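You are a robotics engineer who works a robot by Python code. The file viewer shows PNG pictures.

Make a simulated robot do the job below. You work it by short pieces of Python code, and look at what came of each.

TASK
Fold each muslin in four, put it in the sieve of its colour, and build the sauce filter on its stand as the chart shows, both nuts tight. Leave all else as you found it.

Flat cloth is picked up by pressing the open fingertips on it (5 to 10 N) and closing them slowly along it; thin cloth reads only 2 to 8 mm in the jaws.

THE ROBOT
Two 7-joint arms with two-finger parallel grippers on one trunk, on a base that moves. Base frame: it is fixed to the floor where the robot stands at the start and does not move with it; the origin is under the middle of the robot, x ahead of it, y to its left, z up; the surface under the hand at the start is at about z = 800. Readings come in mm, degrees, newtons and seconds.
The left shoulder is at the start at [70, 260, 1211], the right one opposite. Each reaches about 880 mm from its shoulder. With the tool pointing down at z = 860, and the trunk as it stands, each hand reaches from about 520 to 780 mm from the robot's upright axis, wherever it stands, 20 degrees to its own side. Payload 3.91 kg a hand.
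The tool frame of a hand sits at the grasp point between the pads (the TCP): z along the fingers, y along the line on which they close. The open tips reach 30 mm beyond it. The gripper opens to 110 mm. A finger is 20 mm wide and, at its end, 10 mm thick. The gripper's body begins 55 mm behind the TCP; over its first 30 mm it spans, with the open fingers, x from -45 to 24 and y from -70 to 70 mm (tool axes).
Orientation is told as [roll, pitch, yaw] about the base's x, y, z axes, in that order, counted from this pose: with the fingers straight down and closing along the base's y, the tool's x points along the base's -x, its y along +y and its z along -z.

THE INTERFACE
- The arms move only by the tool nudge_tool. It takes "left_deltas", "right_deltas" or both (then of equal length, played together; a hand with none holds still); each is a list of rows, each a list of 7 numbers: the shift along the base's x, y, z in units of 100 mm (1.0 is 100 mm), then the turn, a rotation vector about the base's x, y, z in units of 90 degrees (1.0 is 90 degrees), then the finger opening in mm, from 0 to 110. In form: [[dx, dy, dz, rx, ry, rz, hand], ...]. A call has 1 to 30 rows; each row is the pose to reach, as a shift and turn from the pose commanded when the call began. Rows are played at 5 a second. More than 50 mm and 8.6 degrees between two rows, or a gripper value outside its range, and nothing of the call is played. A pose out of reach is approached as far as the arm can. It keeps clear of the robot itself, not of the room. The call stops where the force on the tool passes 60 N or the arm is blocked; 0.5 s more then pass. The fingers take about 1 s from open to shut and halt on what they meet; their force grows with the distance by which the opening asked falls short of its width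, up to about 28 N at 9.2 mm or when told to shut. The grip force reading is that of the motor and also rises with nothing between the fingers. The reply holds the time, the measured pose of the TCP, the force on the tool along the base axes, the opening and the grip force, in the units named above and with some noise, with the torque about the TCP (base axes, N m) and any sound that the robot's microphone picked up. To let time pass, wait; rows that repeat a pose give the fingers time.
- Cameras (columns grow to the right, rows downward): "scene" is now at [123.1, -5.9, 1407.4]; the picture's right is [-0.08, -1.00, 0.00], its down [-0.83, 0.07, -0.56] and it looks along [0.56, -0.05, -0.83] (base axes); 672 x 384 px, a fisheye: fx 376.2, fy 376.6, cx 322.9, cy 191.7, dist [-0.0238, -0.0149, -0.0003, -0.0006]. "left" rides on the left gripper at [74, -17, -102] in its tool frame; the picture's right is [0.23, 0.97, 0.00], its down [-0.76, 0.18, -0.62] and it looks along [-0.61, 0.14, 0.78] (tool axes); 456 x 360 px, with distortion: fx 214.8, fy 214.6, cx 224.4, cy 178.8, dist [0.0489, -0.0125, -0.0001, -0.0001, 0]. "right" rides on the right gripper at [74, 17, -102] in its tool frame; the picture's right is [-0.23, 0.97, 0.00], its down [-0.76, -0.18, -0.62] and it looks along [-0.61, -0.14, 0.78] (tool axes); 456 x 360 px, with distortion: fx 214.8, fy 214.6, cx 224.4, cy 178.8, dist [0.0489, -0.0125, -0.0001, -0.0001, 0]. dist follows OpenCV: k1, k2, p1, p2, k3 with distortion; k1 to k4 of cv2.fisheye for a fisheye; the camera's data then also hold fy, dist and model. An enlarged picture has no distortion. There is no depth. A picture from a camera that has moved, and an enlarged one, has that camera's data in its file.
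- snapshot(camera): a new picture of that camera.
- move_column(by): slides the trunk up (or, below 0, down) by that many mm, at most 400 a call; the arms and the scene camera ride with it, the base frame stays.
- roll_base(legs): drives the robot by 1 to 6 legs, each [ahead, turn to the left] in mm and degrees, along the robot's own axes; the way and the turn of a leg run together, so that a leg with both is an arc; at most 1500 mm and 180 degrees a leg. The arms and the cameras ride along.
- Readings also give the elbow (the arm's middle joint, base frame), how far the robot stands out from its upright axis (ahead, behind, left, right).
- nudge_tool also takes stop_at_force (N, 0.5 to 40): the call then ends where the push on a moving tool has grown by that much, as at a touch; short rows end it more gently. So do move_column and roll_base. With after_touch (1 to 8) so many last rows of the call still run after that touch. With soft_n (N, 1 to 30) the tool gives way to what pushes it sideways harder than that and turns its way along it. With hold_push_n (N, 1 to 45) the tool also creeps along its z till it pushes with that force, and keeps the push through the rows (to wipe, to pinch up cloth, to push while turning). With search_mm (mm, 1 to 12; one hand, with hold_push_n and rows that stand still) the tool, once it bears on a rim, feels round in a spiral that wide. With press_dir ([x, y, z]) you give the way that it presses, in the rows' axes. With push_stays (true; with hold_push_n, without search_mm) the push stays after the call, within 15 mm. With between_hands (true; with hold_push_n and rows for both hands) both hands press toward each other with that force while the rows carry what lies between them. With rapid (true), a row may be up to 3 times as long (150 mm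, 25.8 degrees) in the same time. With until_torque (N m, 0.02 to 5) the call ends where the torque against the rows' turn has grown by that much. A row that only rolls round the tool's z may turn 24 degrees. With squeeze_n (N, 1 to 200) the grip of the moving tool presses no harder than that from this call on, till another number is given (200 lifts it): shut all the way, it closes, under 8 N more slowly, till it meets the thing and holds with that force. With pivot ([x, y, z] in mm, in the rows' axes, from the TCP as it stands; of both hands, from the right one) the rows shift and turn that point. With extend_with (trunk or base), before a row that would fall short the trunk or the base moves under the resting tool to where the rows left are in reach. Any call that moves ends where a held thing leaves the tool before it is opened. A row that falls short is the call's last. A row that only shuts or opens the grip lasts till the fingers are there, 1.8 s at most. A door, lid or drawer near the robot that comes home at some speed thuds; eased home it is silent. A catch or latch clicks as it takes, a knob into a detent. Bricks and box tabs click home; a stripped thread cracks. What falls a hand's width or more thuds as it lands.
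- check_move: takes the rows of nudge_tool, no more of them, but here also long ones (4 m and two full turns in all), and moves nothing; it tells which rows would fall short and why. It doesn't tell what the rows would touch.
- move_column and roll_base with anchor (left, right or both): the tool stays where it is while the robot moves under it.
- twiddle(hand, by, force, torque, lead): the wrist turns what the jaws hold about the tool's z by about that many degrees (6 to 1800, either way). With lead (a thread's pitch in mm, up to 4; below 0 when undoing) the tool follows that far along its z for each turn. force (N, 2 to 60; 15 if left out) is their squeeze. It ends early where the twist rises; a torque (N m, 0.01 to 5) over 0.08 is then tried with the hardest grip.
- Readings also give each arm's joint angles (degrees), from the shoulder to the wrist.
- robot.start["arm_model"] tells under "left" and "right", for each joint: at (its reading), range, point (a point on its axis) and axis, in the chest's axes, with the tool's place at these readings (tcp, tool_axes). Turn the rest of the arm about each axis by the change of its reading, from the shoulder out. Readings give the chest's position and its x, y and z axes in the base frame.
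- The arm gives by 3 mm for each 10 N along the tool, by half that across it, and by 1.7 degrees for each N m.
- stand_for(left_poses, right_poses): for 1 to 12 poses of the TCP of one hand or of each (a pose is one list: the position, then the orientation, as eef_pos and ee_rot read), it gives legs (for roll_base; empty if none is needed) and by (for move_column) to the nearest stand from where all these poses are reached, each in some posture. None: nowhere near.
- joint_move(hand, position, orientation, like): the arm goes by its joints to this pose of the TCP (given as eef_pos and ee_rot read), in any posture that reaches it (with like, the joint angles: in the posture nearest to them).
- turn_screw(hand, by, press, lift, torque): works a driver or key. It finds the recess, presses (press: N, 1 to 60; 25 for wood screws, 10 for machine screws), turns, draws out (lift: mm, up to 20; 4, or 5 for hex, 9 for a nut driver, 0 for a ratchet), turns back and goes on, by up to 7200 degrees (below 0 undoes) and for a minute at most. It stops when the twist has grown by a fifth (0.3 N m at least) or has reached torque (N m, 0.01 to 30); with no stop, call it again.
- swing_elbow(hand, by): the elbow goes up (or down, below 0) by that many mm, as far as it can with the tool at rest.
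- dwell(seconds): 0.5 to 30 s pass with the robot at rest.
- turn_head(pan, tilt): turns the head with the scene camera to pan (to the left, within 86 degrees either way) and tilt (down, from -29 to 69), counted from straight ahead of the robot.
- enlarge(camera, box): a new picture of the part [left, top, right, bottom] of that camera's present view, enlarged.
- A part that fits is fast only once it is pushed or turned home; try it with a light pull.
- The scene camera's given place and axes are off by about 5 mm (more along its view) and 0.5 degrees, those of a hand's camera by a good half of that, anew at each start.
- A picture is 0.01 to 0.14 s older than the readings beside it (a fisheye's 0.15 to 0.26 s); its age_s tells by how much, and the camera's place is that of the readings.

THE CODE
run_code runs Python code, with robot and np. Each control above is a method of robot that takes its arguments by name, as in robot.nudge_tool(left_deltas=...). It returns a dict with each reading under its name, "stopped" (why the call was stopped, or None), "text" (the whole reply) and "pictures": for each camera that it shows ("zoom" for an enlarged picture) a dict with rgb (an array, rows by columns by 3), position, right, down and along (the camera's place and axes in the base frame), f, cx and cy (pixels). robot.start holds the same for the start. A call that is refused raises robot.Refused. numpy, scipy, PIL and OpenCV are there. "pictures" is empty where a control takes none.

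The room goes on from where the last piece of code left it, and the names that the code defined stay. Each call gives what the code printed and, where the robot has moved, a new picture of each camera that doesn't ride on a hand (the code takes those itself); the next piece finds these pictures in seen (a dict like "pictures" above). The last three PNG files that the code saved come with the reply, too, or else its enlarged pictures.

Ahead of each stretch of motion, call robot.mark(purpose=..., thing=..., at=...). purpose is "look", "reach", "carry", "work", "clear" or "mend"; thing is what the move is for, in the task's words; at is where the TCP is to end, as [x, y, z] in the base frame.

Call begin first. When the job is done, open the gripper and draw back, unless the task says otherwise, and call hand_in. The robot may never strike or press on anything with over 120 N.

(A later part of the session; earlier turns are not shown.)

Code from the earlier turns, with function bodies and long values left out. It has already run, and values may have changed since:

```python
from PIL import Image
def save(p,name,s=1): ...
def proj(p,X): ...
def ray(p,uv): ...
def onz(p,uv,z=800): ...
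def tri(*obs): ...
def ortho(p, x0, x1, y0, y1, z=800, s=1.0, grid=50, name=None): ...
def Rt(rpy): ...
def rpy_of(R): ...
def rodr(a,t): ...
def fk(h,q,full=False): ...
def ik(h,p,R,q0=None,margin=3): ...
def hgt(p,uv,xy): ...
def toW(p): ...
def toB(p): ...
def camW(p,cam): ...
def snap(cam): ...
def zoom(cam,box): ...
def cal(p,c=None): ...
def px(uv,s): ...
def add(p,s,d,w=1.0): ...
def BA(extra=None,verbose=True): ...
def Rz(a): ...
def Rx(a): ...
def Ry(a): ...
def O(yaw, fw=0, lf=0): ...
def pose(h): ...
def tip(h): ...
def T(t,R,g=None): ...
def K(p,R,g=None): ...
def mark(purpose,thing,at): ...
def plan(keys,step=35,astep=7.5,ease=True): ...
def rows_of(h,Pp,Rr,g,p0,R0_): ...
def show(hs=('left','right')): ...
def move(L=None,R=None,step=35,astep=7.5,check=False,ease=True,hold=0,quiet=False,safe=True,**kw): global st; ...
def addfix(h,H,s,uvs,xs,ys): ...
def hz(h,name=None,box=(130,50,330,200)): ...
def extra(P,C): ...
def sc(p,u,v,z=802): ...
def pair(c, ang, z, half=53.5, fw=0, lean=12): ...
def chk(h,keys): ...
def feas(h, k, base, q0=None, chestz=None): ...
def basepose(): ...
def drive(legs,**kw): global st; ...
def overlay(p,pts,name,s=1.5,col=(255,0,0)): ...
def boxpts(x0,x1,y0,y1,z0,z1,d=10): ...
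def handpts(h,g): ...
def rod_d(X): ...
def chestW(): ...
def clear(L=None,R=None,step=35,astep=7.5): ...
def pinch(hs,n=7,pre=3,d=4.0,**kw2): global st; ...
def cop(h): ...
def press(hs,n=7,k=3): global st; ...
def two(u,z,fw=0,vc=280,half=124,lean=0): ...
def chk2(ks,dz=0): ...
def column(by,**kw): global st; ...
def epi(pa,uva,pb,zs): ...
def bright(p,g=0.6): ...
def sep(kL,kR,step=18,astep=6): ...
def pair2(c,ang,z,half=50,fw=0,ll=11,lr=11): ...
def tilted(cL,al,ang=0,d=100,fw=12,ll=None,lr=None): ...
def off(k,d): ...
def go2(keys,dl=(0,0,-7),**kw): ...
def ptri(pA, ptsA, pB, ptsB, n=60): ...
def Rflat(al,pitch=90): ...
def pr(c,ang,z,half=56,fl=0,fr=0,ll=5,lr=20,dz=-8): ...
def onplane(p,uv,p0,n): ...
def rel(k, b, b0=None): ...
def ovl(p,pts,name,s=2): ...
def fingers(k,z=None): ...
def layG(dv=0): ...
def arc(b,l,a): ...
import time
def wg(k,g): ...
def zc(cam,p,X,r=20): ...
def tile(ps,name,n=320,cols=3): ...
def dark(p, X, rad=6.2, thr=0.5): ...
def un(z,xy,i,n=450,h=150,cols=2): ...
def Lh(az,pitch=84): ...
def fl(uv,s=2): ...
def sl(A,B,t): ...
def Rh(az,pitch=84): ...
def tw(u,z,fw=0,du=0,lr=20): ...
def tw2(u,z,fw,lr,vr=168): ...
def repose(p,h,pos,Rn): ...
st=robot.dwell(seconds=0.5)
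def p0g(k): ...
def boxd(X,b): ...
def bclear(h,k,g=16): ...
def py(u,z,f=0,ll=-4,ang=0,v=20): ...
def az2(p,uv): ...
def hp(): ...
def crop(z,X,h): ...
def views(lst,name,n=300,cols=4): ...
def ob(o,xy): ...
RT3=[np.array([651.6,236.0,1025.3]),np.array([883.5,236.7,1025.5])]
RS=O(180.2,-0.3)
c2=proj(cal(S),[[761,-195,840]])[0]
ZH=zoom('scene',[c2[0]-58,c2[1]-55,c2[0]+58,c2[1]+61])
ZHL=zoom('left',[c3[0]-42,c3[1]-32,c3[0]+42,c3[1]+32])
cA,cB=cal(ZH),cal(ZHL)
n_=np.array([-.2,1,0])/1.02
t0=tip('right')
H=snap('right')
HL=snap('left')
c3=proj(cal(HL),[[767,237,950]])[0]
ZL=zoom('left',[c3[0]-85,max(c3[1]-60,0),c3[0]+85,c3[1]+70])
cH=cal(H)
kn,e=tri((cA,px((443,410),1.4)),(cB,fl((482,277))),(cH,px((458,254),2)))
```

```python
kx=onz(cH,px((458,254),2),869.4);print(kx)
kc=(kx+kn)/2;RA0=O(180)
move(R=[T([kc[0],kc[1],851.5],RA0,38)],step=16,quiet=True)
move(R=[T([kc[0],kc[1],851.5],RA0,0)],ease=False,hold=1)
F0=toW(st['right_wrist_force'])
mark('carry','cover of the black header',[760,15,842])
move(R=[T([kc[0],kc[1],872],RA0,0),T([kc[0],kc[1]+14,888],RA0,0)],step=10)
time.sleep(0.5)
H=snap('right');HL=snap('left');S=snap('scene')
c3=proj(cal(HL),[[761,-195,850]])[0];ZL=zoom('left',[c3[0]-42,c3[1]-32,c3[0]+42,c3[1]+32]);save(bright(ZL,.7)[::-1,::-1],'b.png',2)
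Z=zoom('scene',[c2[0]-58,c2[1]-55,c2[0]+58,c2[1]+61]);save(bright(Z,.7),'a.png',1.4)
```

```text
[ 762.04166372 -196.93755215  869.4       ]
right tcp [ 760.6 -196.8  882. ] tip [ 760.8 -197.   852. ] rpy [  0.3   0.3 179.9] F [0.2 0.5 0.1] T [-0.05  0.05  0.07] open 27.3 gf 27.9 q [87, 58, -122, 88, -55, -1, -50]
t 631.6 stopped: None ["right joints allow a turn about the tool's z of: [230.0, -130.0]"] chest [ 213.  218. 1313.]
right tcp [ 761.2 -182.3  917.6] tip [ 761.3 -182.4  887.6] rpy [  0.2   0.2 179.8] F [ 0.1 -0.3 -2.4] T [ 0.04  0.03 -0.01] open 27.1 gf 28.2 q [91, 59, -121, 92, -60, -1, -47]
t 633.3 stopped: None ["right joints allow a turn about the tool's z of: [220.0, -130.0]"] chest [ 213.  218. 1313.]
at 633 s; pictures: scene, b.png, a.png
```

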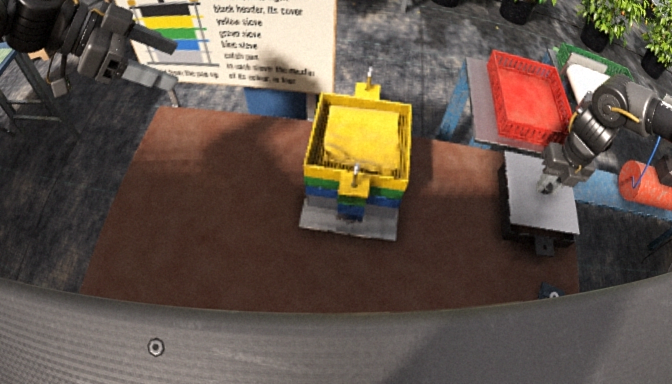

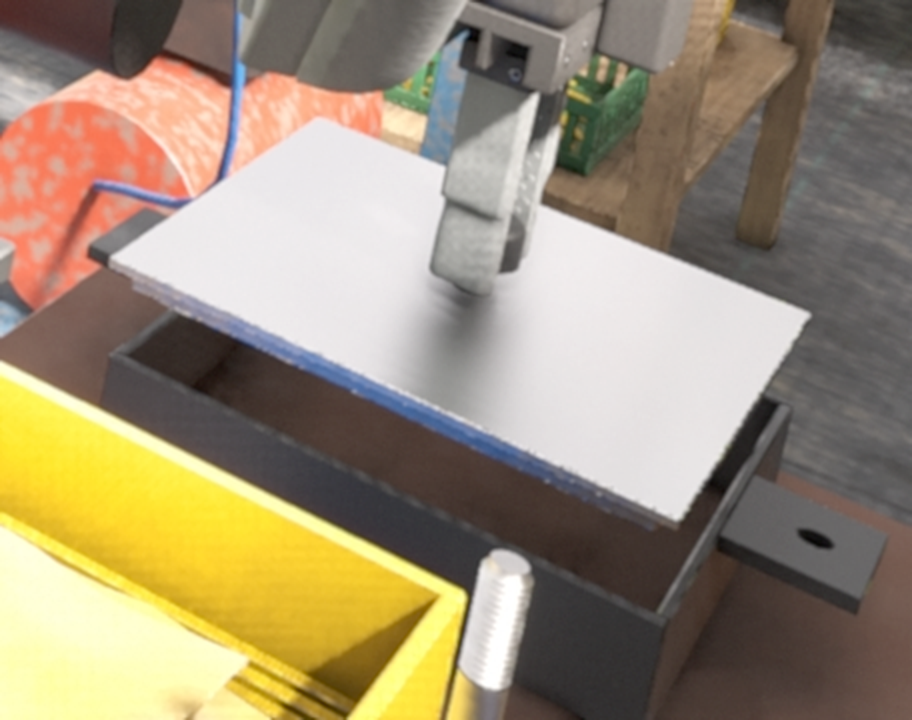

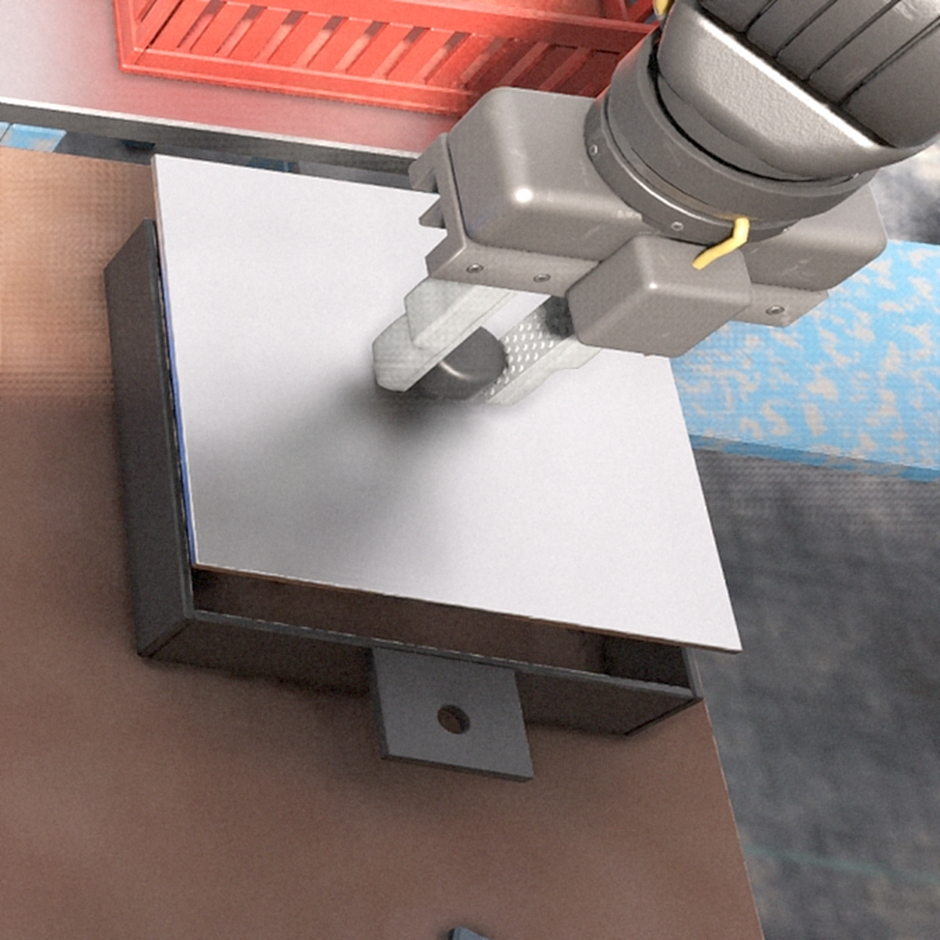

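```python
move(R=[T([761,-100,885],RA0,0),T([761,0,862],RA0,0),T([761,14,826],RA0,0)],step=26,quiet=True)
move(R=[T([761,14,806],RA0,0)],step=4,ease=False,stop_at_force=3)
cov_t=tip('right').copy()
mark('clear','cover of the black header',[761,14,910])
move(R=[T(cov_t,RA0,38)],ease=False,hold=1,quiet=True)
move(R=[T(cov_t+[0,0,30],RA0,38),T(cov_t+[0,-30,62],RA0,36)],step=24,quiet=True,ease=False)
mark('reach','black header',[761,-287,852])
move(R=[T([761,-200,890],RA0,22),T([761,-287,868],RA0,18)])
time.sleep(0.5)
H=snap('right');HL=snap('left');S=snap('scene');save(bright(H,.7),'c.png',2)
ZL=zoom('left',[c3[0]-42,c3[1]-32,c3[0]+42,c3[1]+32]);save(bright(ZL,.7)[::-1,::-1],'b.png',2)
Z=zoom('scene',[c2[0]-58,c2[1]-55,c2[0]+58,c2[1]+61]);save(bright(Z,.7),'a.png',1.4)
```

```text
right tcp [762.1  14.  849.1] tip [761.9  14.1 819.1] rpy [  -0.1   -0.4 -179.8] F [ 0.1 -0.2 -2.5] T [0.01 0.03 0.01] open 27.1 gf 27.8 q [80, 34, -117, 89, -57, -7, -26]
t 637.1 stopped: stopped in row 4 (right hand): the force on the tool changed by as much as was asked; the commanded pose now lies on the row's line, as far along as the tool got ["right joints allow a turn about the tool's z of: [210.0, -150.0]", "stopped in row 4 (right hand): the force on the tool changed by as much as was asked; the commanded pose now lies on the row's line, as far along as the tool got"] chest [ 213.  218. 1315.]
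right tcp [ 760.4 -287.3  898.1] tip [ 760.3 -287.3  868.1] rpy [   0.    -0.1 -179.9] F [ 0.3 -0.2  0.3] T [ 0.02  0.06 -0.01] open 18.5 gf 0.0 q [88, 64, -124, 78, -55, 6, -65]
t 641.4 stopped: None ["right joints allow a turn about the tool's z of: [250.0, -110.0]"] chest [ 213.  218. 1316.]
at 641 s; pictures: scene, c.png, b.png, a.png
```

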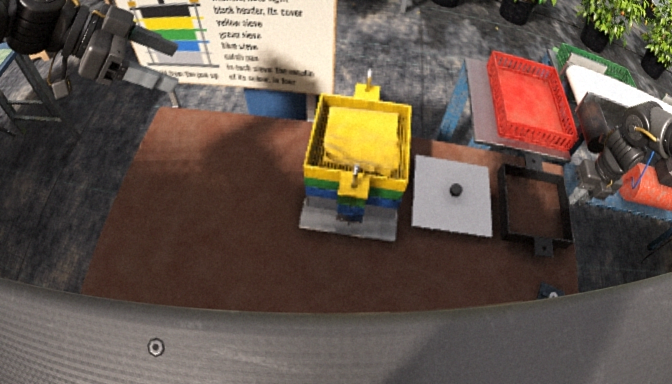

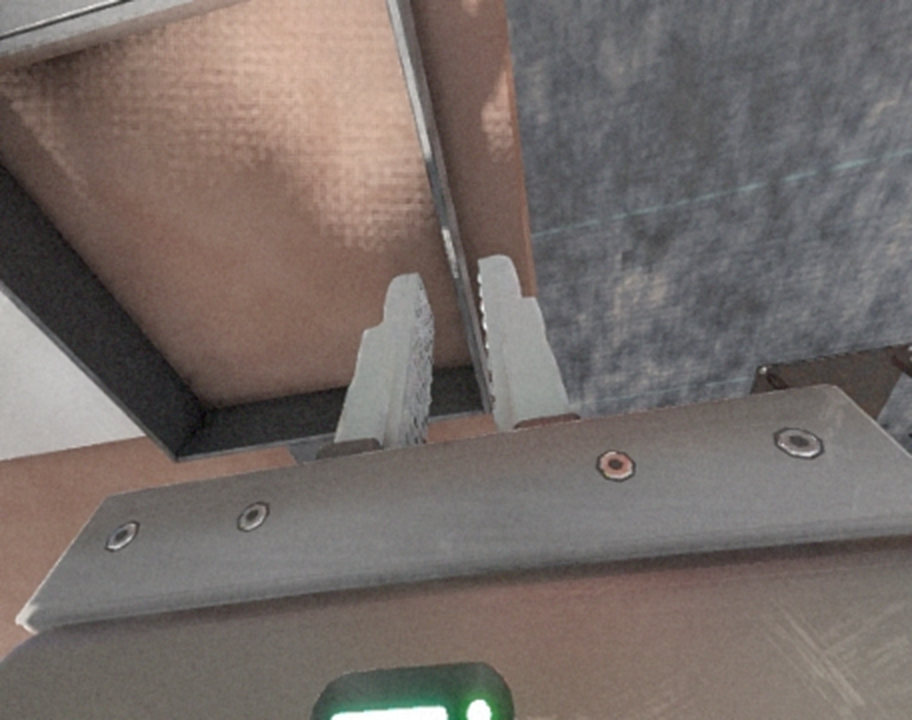

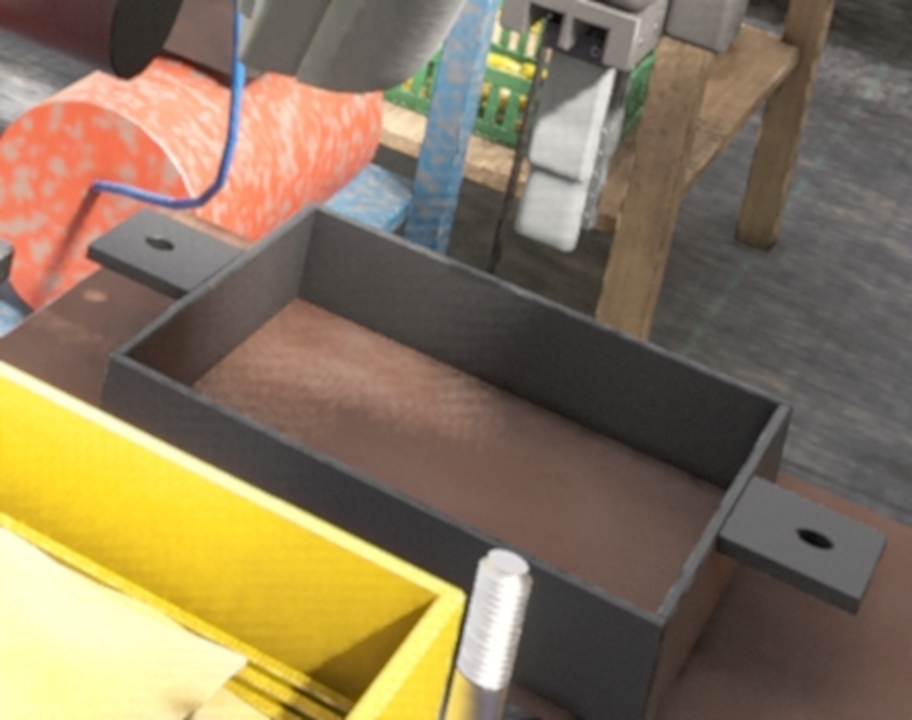

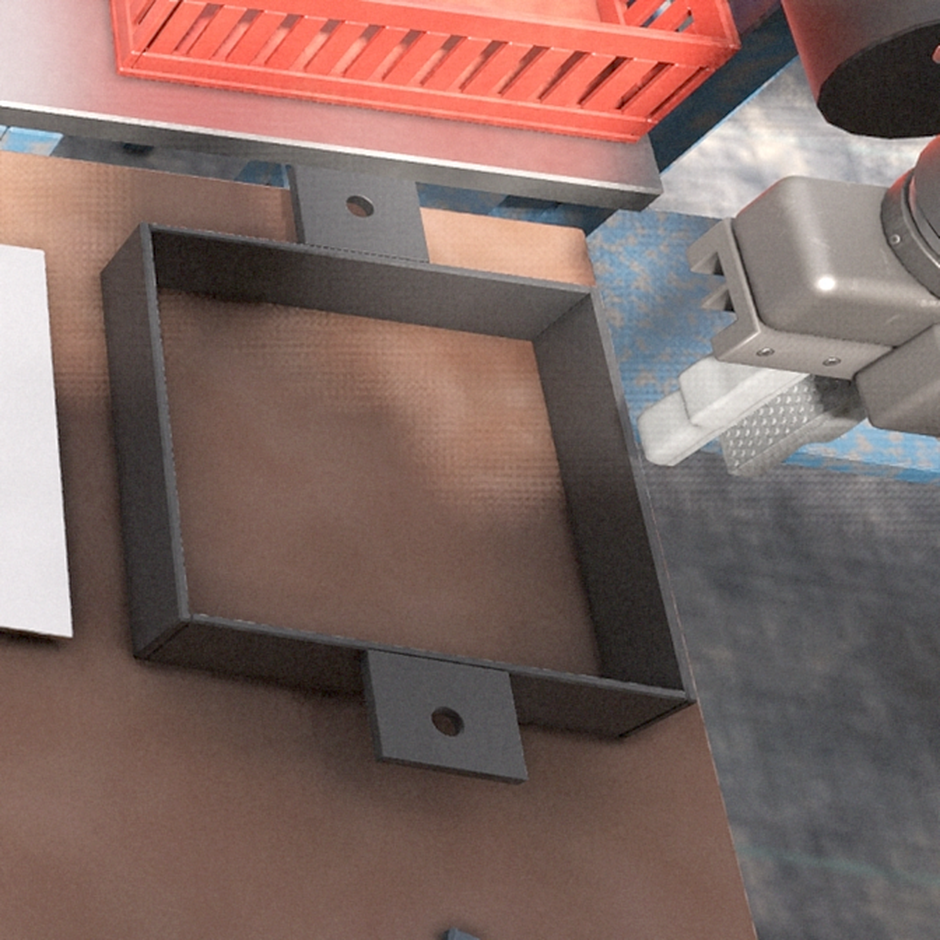

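```python
cH,cZ=cal(H),cal(Z)
w=np.array([onz(cH,px(uv,2),841) for uv in [(393,5),(424,140),(450,255),(470,335),(486,408)]]);print(w.round(1))
print('nl inner',tri((cH,px((178,457),2)),(cZ,px((192,612),1.4))),'nr inner',tri((cH,px((484,410),2)),(cZ,px((686,689),1.4))))
print('far wall inner',[onz(cH,px(uv,2),841).round(1) for uv in [(0,39),(130,11)]])
hF=onz(cZ,px((447,721),1.4),840);hR=onz(cZ,px((360,206),1.4),840);print(hF,hR)
pf=np.polyfit(w[:,0],w[:,1],1);print(np.degrees(pf[0]),np.polyval(pf,761))
```

```text
[[ 835.8 -286.9  841. ]
 [ 801.9 -286.6  841. ]
 [ 761.  -286.   841. ]
 [ 722.1 -286.2  841. ]
 [ 675.7 -285.4  841. ]]
nl inner (array([ 674.4, -109.7,  838.6]), [0.1, 0.1]) nr inner (array([ 673.3, -283.9,  839.7]), [0.1, 0.1])
far wall inner [array([ 851.9, -176.3,  841. ]), array([ 849.7, -216. ,  841. ])]
[ 645.43944278 -195.50526717  840.        ] [ 876.76553489 -197.43306913  840.        ]
-0.4979192121911637 -286.2452453407234
at 641 s; pictures: none, as the robot has not moved
```

```python
RHd=O(179.5);k=T([761.0,-286.5,818],RHd,16)
move(R=[k],step=16,quiet=True)
move(R=[wg(k,0)],ease=False,hold=1)
gp,gR=pose('right');hh=np.array([[646.3,-195.8,838.5],[877.2,-197.8,838.5]]);HOL=(hh-gp)@gR;print(HOL)
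RS=O(180.17,-0.3)
ks=[T([761,-282,880],RHd,0),T([763,-200,1000],O(179.8),0),T([766,-40,1055],RS,0),T([767.2,110,1050],RS,0),T([767.2,146.8,1026],RS,0)]
if 2.5<st['right_opening']<5 and move(R=ks,check=True):
    mark('carry','black header',[767,147,1012])
    move(R=ks,step=30)
    time.sleep(0.7)
    HL=snap('left');S=snap('scene');h=hp();print(h)
    V=views([('scene',S,h[0],70),('left',HL,h[0],110),('scene',S,h[1],70),('left',HL,h[1],110)],'a.png',400,2)
    save(bright({'rgb':np.array(Image.open('a.png'))},.6),'a.png')
```

```text
right tcp [ 761.6 -286.5  847.5] tip [ 761.6 -286.5  817.5] rpy [  0.    0.1 179.4] F [-0.1 -0.1  0.5] T [ 0.01 -0.02  0.01] open 3.6 gf 27.8 q [80, 61, -123, 72, -48, 7, -64]
t 643.8 stopped: None ["right joints allow a turn about the tool's z of: [250.0, -110.0]"] chest [ 213.  219. 1316.]
[[-116.2335297   -89.46633038    8.79714772]
 [ 114.67440178  -89.884375      9.2001585 ]]
18 rows: every row is in reach
right tcp [ 766.6  147.1 1056. ] tip [ 766.4  146.9 1026. ] rpy [   0.3   -0.3 -179.8] F [ 0.  -0.3 -1.5] T [-0.1   0.02 -0.01] open 3.4 gf 27.9 q [104, 20, -113, 98, -70, 11, -4]
t 648.5 stopped: None ["right joints allow a turn about the tool's z of: [180.0, -180.0]"] chest [ 213.  219. 1315.]
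[[ 649.9777028   236.09290933 1047.34325196]
 [ 880.87748887  237.31483617 1045.72903782]]
at 649 s; pictures: scene, a.png
```

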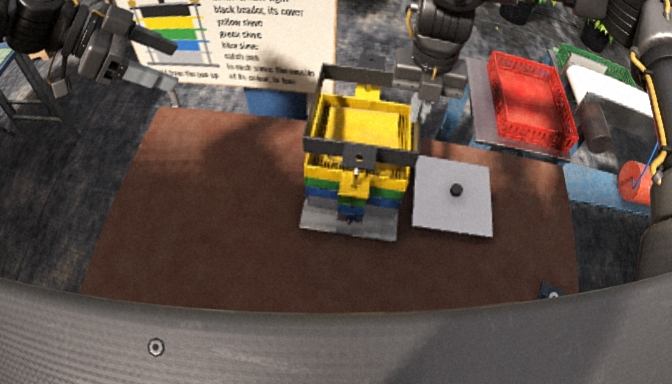

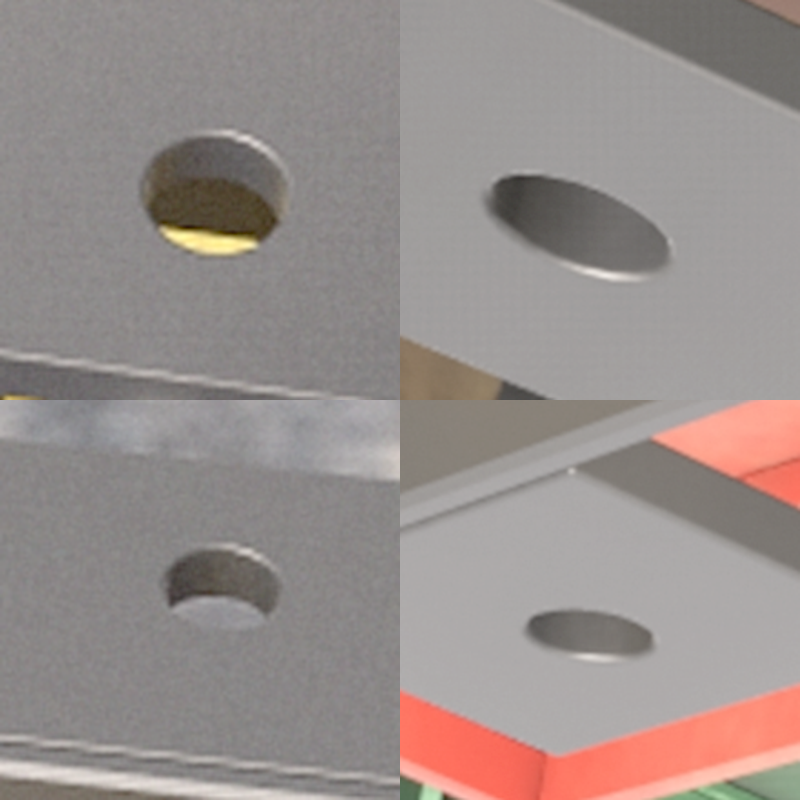

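```python
h0,e0=tri(ob(V[0],(216,192)),ob(V[1],(578,227)));h1,e1_=tri(ob(V[2],(221,586)),ob(V[3],(590,636)));print(h0,e0,h1,e1_)
d=((RT3[0]-h0)+(RT3[1]-h1))[:2]/2;dy=np.degrees(((RT3[1]-h1)[1]-(RT3[0]-h0)[1])/231);dp=np.degrees((h0[2]-h1[2])/231);print(d,dy,dp)
if abs(d).max()<3 and abs(dy)<1:
    t0=tip('right');RS=O(180.2+dy,-0.3+dp)
    def kz(z,g=0): return T([t0[0]+d[0]+89*np.radians(dy),t0[1]+d[1],z],RS,g)
    move(R=[kz(1018),kz(997)],step=5,ease=False,stop_at_force=5)
    if not st['stopped']:
        move(R=[kz(975)],step=4,ease=False,stop_at_force=4)
    time.sleep(0.5)
    HL=snap('left');S=snap('scene')
    c2=proj(cal(S),[[767,237,970]])[0];Z=zoom('scene',[c2[0]-90,c2[1]-90,c2[0]+90,c2[1]+90]);save(Z,'a.png',1.3)
    c3=proj(cal(HL),[[767,237,970]])[0];ZL=zoom('left',[c3[0]-85,max(c3[1]-60,0),c3[0]+85,c3[1]+70]);save(ZL['rgb'][::-1,::-1],'b.png',2)
```

```text
[ 649.4  235.1 1049.3] [0.2, 0.2] [ 881.3  235.7 1048.1] [0.5, 0.5]
[2.2  0.95] 0.024803367754579683 0.2976404130549844
right tcp [ 769.1  147.4 1027.4] tip [769.1 147.5 997.4] rpy [  -0.2    0.  -179.8] F [ 0.1 -0.1 -1.3] T [-0.14  0.03  0.  ] open 3.4 gf 28.2 q [101, 20, -114, 96, -68, 8, -4]
t 650.1 stopped: None ["right joints allow a turn about the tool's z of: [180.0, -180.0]"] chest [ 213.  219. 1315.]
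right tcp [ 769.5  148.  1011.6] tip [769.5 148.1 981.6] rpy [  -0.2    0.  -179.8] F [-0.2 -0.3 -1.1] T [-0.09 -0.03 -0.01] open 3.4 gf 28.1 q [99, 20, -115, 96, -68, 7, -5]
t 651.9 stopped: stopped in row 6 (right hand): the force on the tool changed by as much as was asked; the commanded pose now lies on the row's line, as far along as the tool got ["right joints allow a turn about the tool's z of: [180.0, -180.0]", "stopped in row 6 (right hand): the force on the tool changed by as much as was asked; the commanded pose now lies on the row's line, as far along as the tool got"] chest [ 213.  219. 1315.]
at 652 s; pictures: scene, a.png, b.png
```

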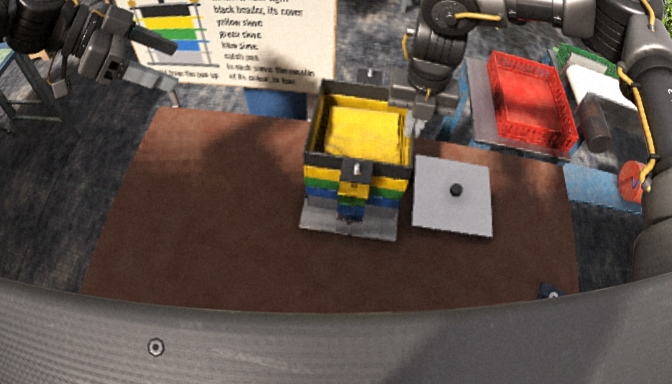

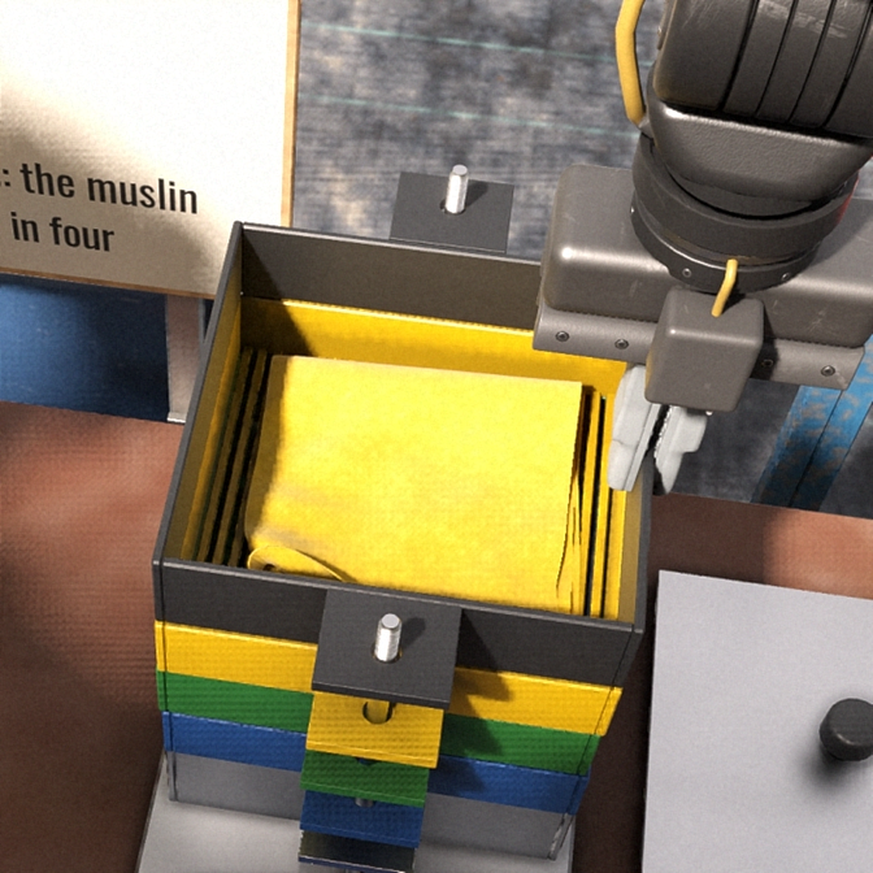

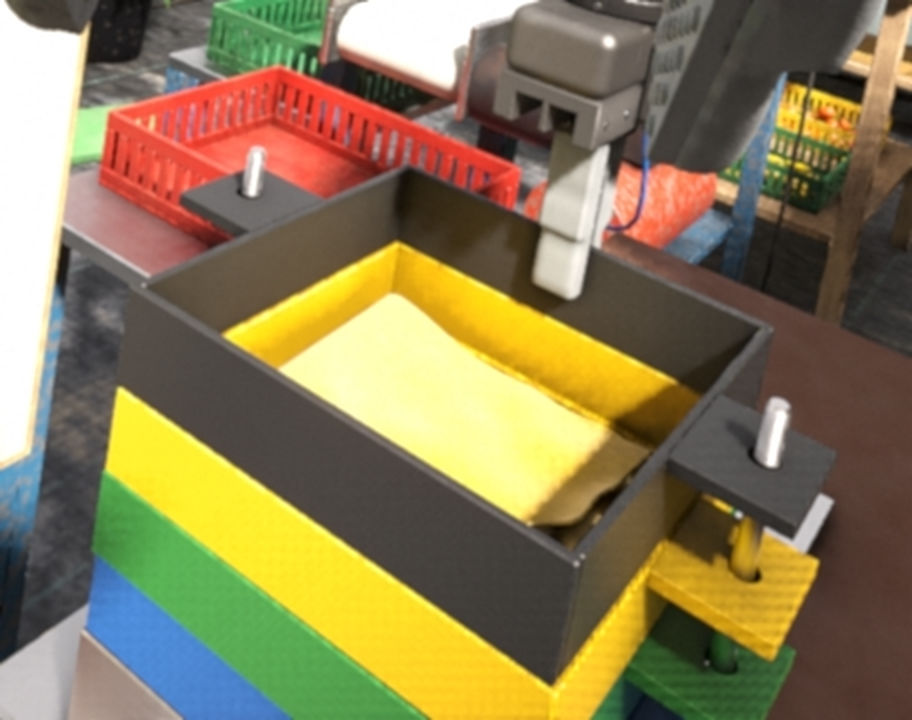

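```python
t0=tip('right');hd_t=t0.copy()
mark('clear','black header',[767,130,1060])
move(R=[T(t0-[0,0,.5],RS,15)],ease=False,hold=1,quiet=True)
move(R=[T(t0+[0,0,30],RS,15),T([768,132,1030],RS,20)],step=22,quiet=True,ease=False)
mark('reach','cover of the black header',cov_t+[0,0,30])
RC=O(180.2)
ks=[T([765,70,1020],RC,30),T([762,22,930],RC,38),T([cov_t[0],cov_t[1],855],RC,38)]
move(R=ks,quiet=True)
time.sleep(0.4)
H=snap('right');HL=snap('left');S=snap('scene')
ovl(H,np.array([[cov_t[0]+13.3*np.cos(a),cov_t[1]+13.3*np.sin(a),cov_t[2]+16.5] for a in np.linspace(0,6.28,13)]),'c.png',2)
ZS=zoom('scene',[c2[0]-90,c2[1]-90,c2[0]+90,c2[1]+90]);save(bright(ZS,.75),'a.png',1.3)
ZL=zoom('left',[c3[0]-85,max(c3[1]-60,0),c3[0]+85,c3[1]+70]);save(bright(ZL,.75)[::-1,::-1],'b.png',2);show(['right'])
```

```text
right tcp [761.9  14.2 884.4] tip [761.9  14.1 854.4] rpy [   0.2   -0.1 -179.8] F [-0.1 -0.1  0. ] T [ 0.02 -0.02  0.  ] open 37.4 gf 0.1 q [87, 34, -122, 94, -57, -5, -22]
t 656.0 stopped: None ["right joints allow a turn about the tool's z of: [200.0, -160.0]"] chest [ 213.  219. 1316.]
at 656 s; pictures: scene, c.png, a.png, b.png
```

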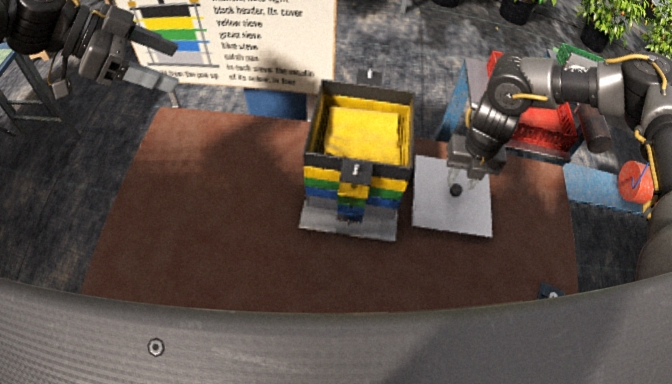

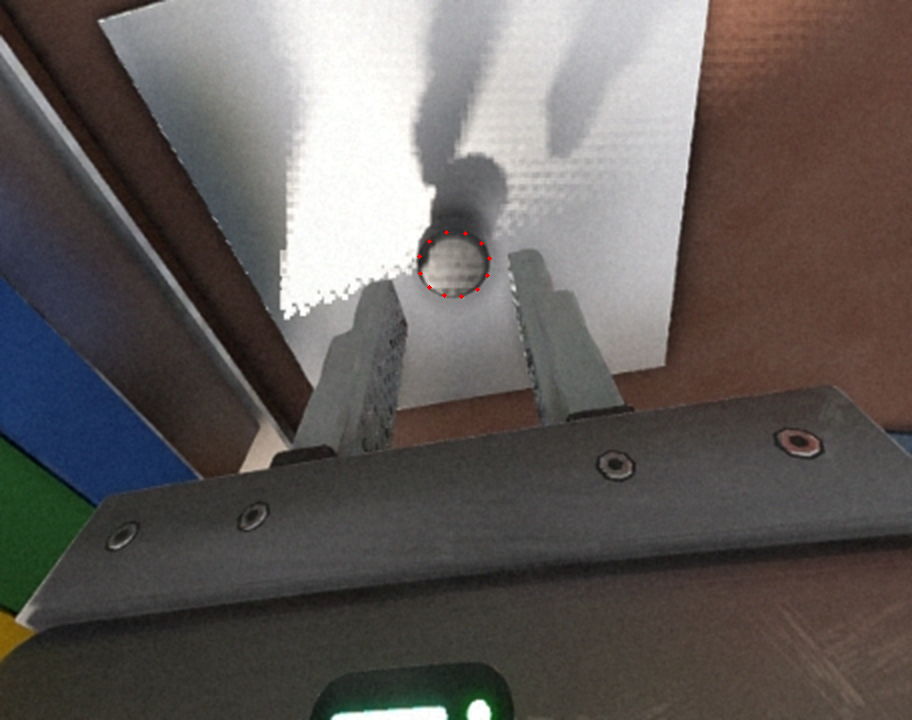

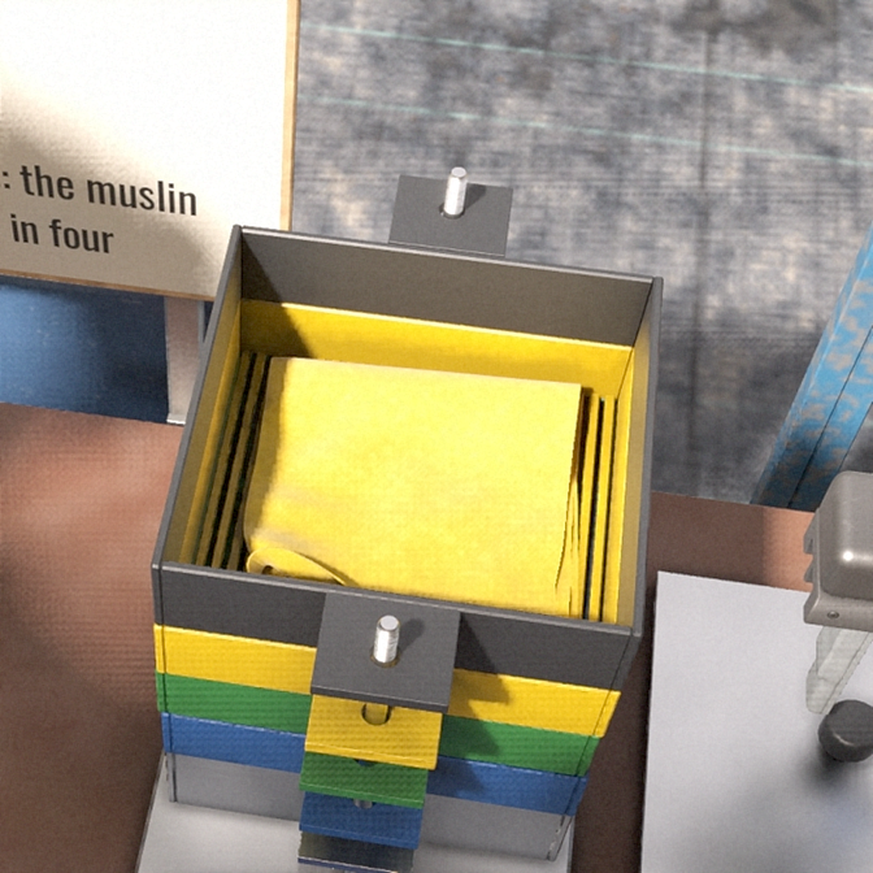

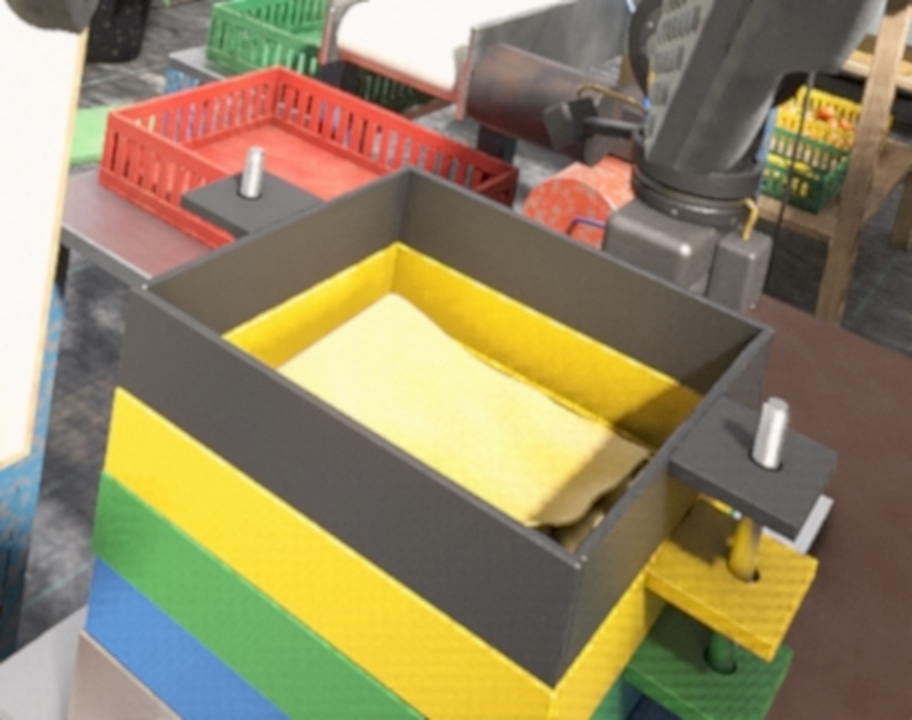

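```python
k=T([cov_t[0],cov_t[1],818.3],RC,36)
move(R=[k],step=16,quiet=True)
move(R=[wg(k,0)],ease=False,hold=1)
RC2=O(180.7,-0.1)
ks=[T([763,16,900],RC,0),T([765,28,1010],RC,0),T([767,90,1050],RC2,0),T([767.5,215,1048],RC2,0),T([767.5,237.4,1028],RC2,0)]
if 25<st['right_opening']<29 and move(R=ks,check=True):
    mark('carry','cover of the black header',[767.5,237.4,1045])
    move(R=ks,step=28)
    time.sleep(0.7)
    H=snap('right');HL=snap('left');S=snap('scene')
    Z=zoom('scene',[c2[0]-90,c2[1]-90,c2[0]+90,c2[1]+90]);save(bright(Z,.9),'a.png',1.3)
    ZL2=zoom('left',[c3[0]-85,max(c3[1]-60,0),c3[0]+85,c3[1]+70]);save(bright(ZL2,.9)[::-1,::-1],'b.png',2)
    cn={'nl':[676.3,328,1012],'nr':[677.3,146,1012],'fl':[858,329,1012]}
    V=views([('scene',S,cn['nl'],110),('scene',S,cn['nr'],110),('scene',S,cn['fl'],110),('left',HL,cn['nl'],150),('left',HL,cn['nr'],150),('left',HL,cn['fl'],150)],'c.png',320,3)
```

```text
right tcp [762.5  13.6 848.4] tip [762.4  13.8 818.4] rpy [  -0.3   -0.2 -179.7] F [-0.2  0.6  0.3] T [ 0.1  -0.03 -0.01] open 27.3 gf 27.5 q [82, 33, -122, 89, -53, -6, -24]
t 657.5 stopped: None ["right joints allow a turn about the tool's z of: [210.0, -150.0]"] chest [ 213.  218. 1316.]
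14 rows: every row is in reach
right tcp [ 766.9  237.2 1057.6] tip [ 767.   237.1 1027.6] rpy [   0.2    0.3 -179.3] F [ 0.3 -0.1 -2.9] T [0.02 0.04 0.  ] open 27.1 gf 27.7 q [104, 7, -114, 87, -68, 15, 0]
t 661.4 stopped: None ["right joints allow a turn about the tool's z of: [170.0, -180.0]"] chest [ 213.  219. 1315.]
at 661 s; pictures: scene, a.png, b.png, c.png
```

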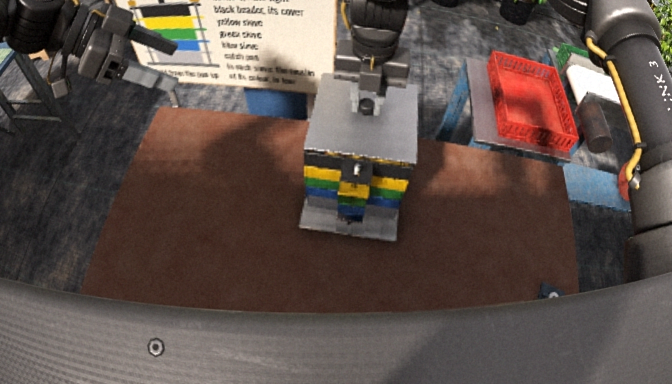

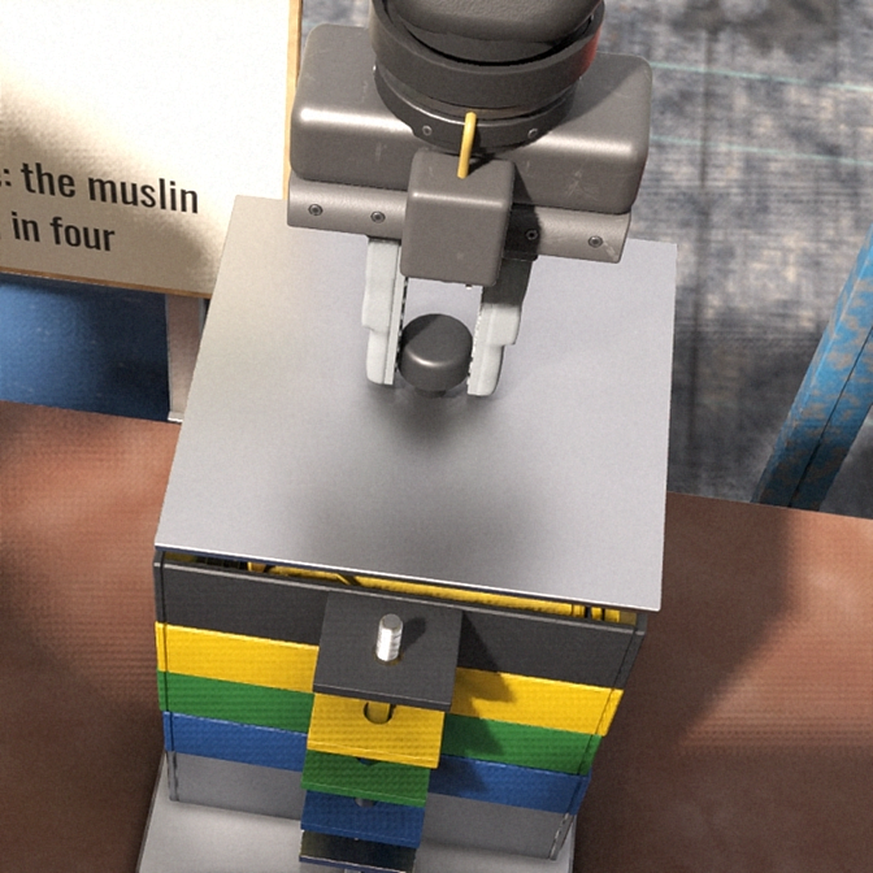

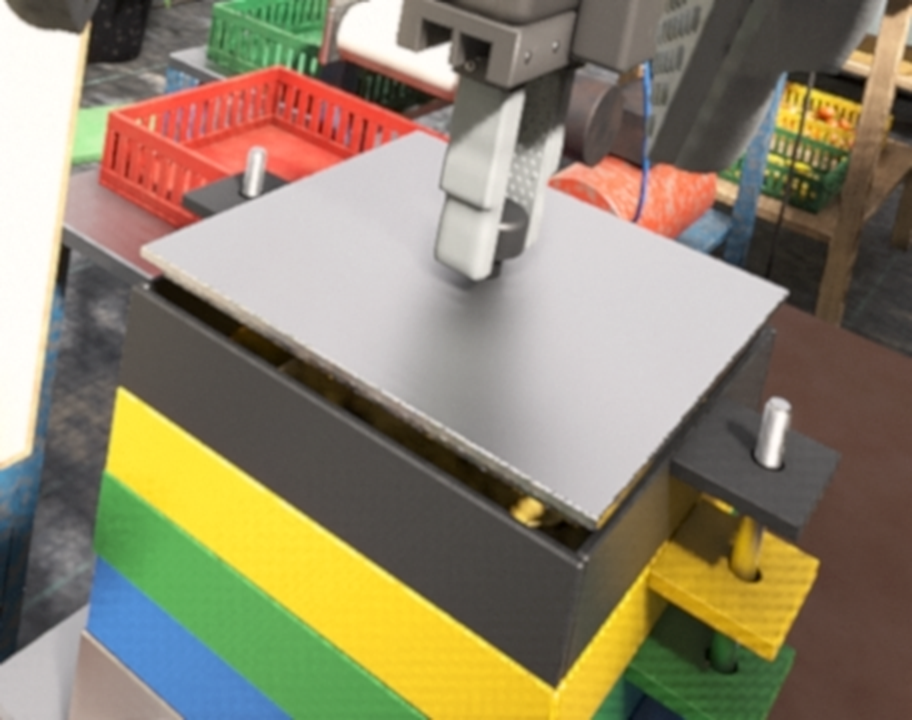

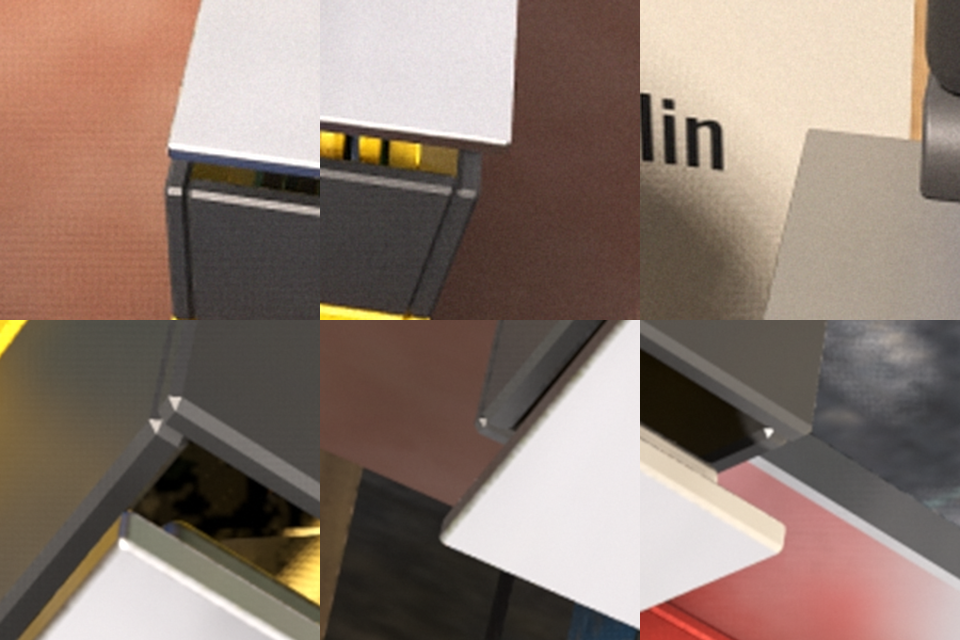

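```python
cv=np.array([tri(ob(V[0],(169,151)),ob(V[3],(120,545)))[0],tri(ob(V[1],(511,143)),ob(V[4],(441,540)))[0],tri(ob(V[2],(807,129)),ob(V[5],(783,550)))[0]])
hd=np.array([tri(ob(V[0],(166,190)),ob(V[3],(173,401)))[0],tri(ob(V[1],(477,193)),ob(V[4],(478,424)))[0],tri((cal(ZS),px((234,225),1.3)),ob(V[5],(811,430)))[0]])
print(cv,hd,hd-cv,sep='\n')
for P_ in (cv,hd): print('centre',((P_[1]+P_[2])/2).round(1),'yaw',np.degrees(np.arctan2(*(P_[2]-P_[0])[1::-1])).round(2),(np.degrees(np.arctan2(*(P_[0]-P_[1])[1::-1]))-90).round(2),'sides',np.linalg.norm(P_[2]-P_[0]).round(1),np.linalg.norm(P_[1]-P_[0]).round(1))
```

```text
[[ 674.4  325.8 1018.1]
 [ 674.9  142.9 1021. ]
 [ 858.1  327.6 1020.3]]
[[ 676.3  327.4 1003.8]
 [ 676.   144.9 1004.3]
 [ 858.7  328.6 1004.5]]
[[  1.9   1.6 -14.3]
 [  1.1   2.  -16.7]
 [  0.6   1.  -15.8]]
centre [ 766.5  235.2 1020.6] yaw 0.56 0.16 sides 183.7 182.9
centre [ 767.4  236.8 1004.4] yaw 0.38 -0.09 sides 182.4 182.5
at 661 s; pictures: none, as the robot has not moved
```

```python
t0=tip('right');RC3=O(180.5,-0.2,0.55)
def kc_(z,g=0): return T([t0[0]+0.9,t0[1]+1.6,z],RC3,g)
move(R=[kc_(1024),kc_(1008)],step=3,ease=False,stop_at_force=5)
time.sleep(0.5)
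HL=snap('left');S=snap('scene')
cn={'nl':[676.3,328,1006],'nr':[677.3,146,1006],'fl':[858,329,1006]}
V=views([('scene',S,cn['nl'],110),('scene',S,cn['nr'],110),('scene',S,cn['fl'],110),('left',HL,cn['nl'],150),('left',HL,cn['nr'],150),('left',HL,cn['fl'],150)],'c.png',320,3)
```

```text
right tcp [ 768.7  238.8 1045.3] tip [ 768.6  239.1 1015.3] rpy [  -0.5   -0.3 -179.8] F [-0.1 -0.1 -2.2] T [ 0.05  0.01 -0.02] open 27.1 gf 28.0 q [103, 7, -114, 86, -68, 15, -1]
t 663.4 stopped: stopped in row 7 (right hand): the force on the tool changed by as much as was asked; the commanded pose now lies on the row's line, as far along as the tool got ["right joints allow a turn about the tool's z of: [180.0, -180.0]", "stopped in row 7 (right hand): the force on the tool changed by as much as was asked; the commanded pose now lies on the row's line, as far along as the tool got"] chest [ 213.  219. 1315.]
at 663 s; pictures: scene, c.png
```

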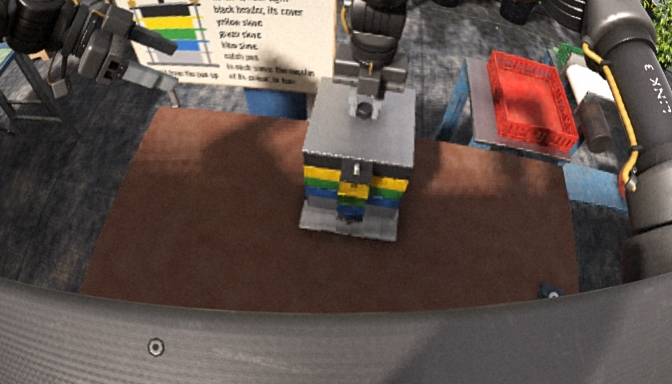

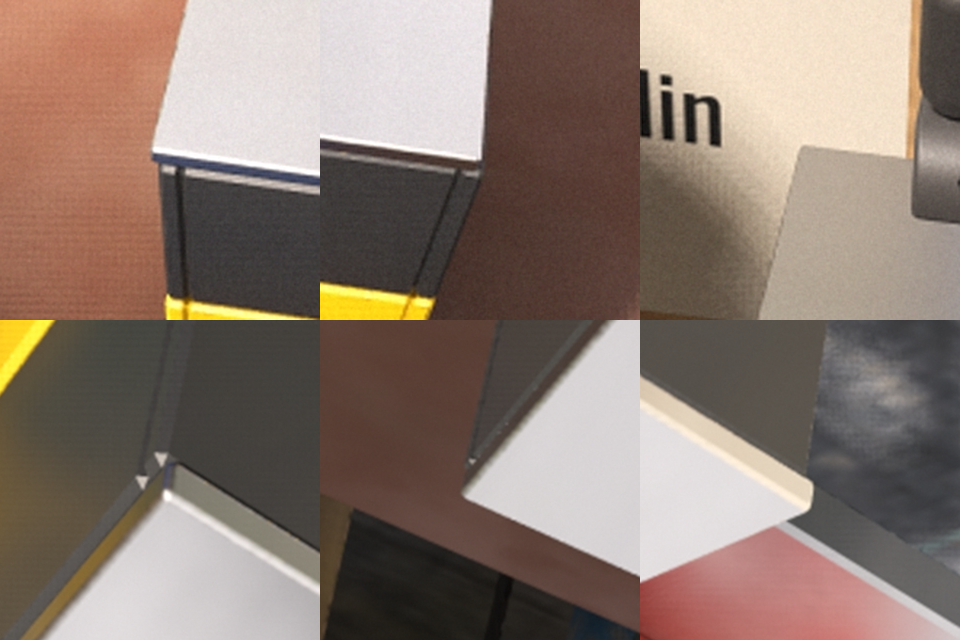

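```python
t0=tip('right')
mark('clear','cover of the black header',[765,215,1078])
move(R=[T(t0-[0,0,.5],RC3,38)],ease=False,hold=1,quiet=True)
move(R=[T(t0+[0,0,24],RC3,38),T([765,215,1048],O(178),38)],step=20,quiet=True,ease=False)
w1=np.array([543.5,-231.5,816.3]);w2=np.array([497.8,-216.5,816.4]);RWs=O(71.5)
ks=[T([715,60,1035],O(150),38),T([620,-140,950],O(108),36),T([w1[0],w1[1],845],RWs,35)]
mark('reach','washer',w1+[0,0,26])
move(R=ks)
time.sleep(0.5)
H=snap('right');HL=snap('left');S=snap('scene');save(H,'c.png',2)
ZW=zoom('right',[190,75,280,150]);save(ZW,'a.png',2)
ZL2=zoom('left',[c3[0]-85,max(c3[1]-60,0),c3[0]+85,c3[1]+70]);save(bright(ZL2,.9)[::-1,::-1],'b.png',2)
```

```text
right tcp [ 543.6 -231.8  874.6] tip [ 543.7 -231.7  844.6] rpy [-0.1 -0.2 71.4] F [-0.3 -0.1  0.2] T [ 0.02 -0.03  0.  ] open 35.1 gf 0.1 q [81, 85, -127, 122, -49, -23, 56]
t 669.1 stopped: None ["right joints allow a turn about the tool's z of: [110.0, -220.0]"] chest [ 213.  219. 1315.]
at 669 s; pictures: scene, c.png, a.png, b.png
```

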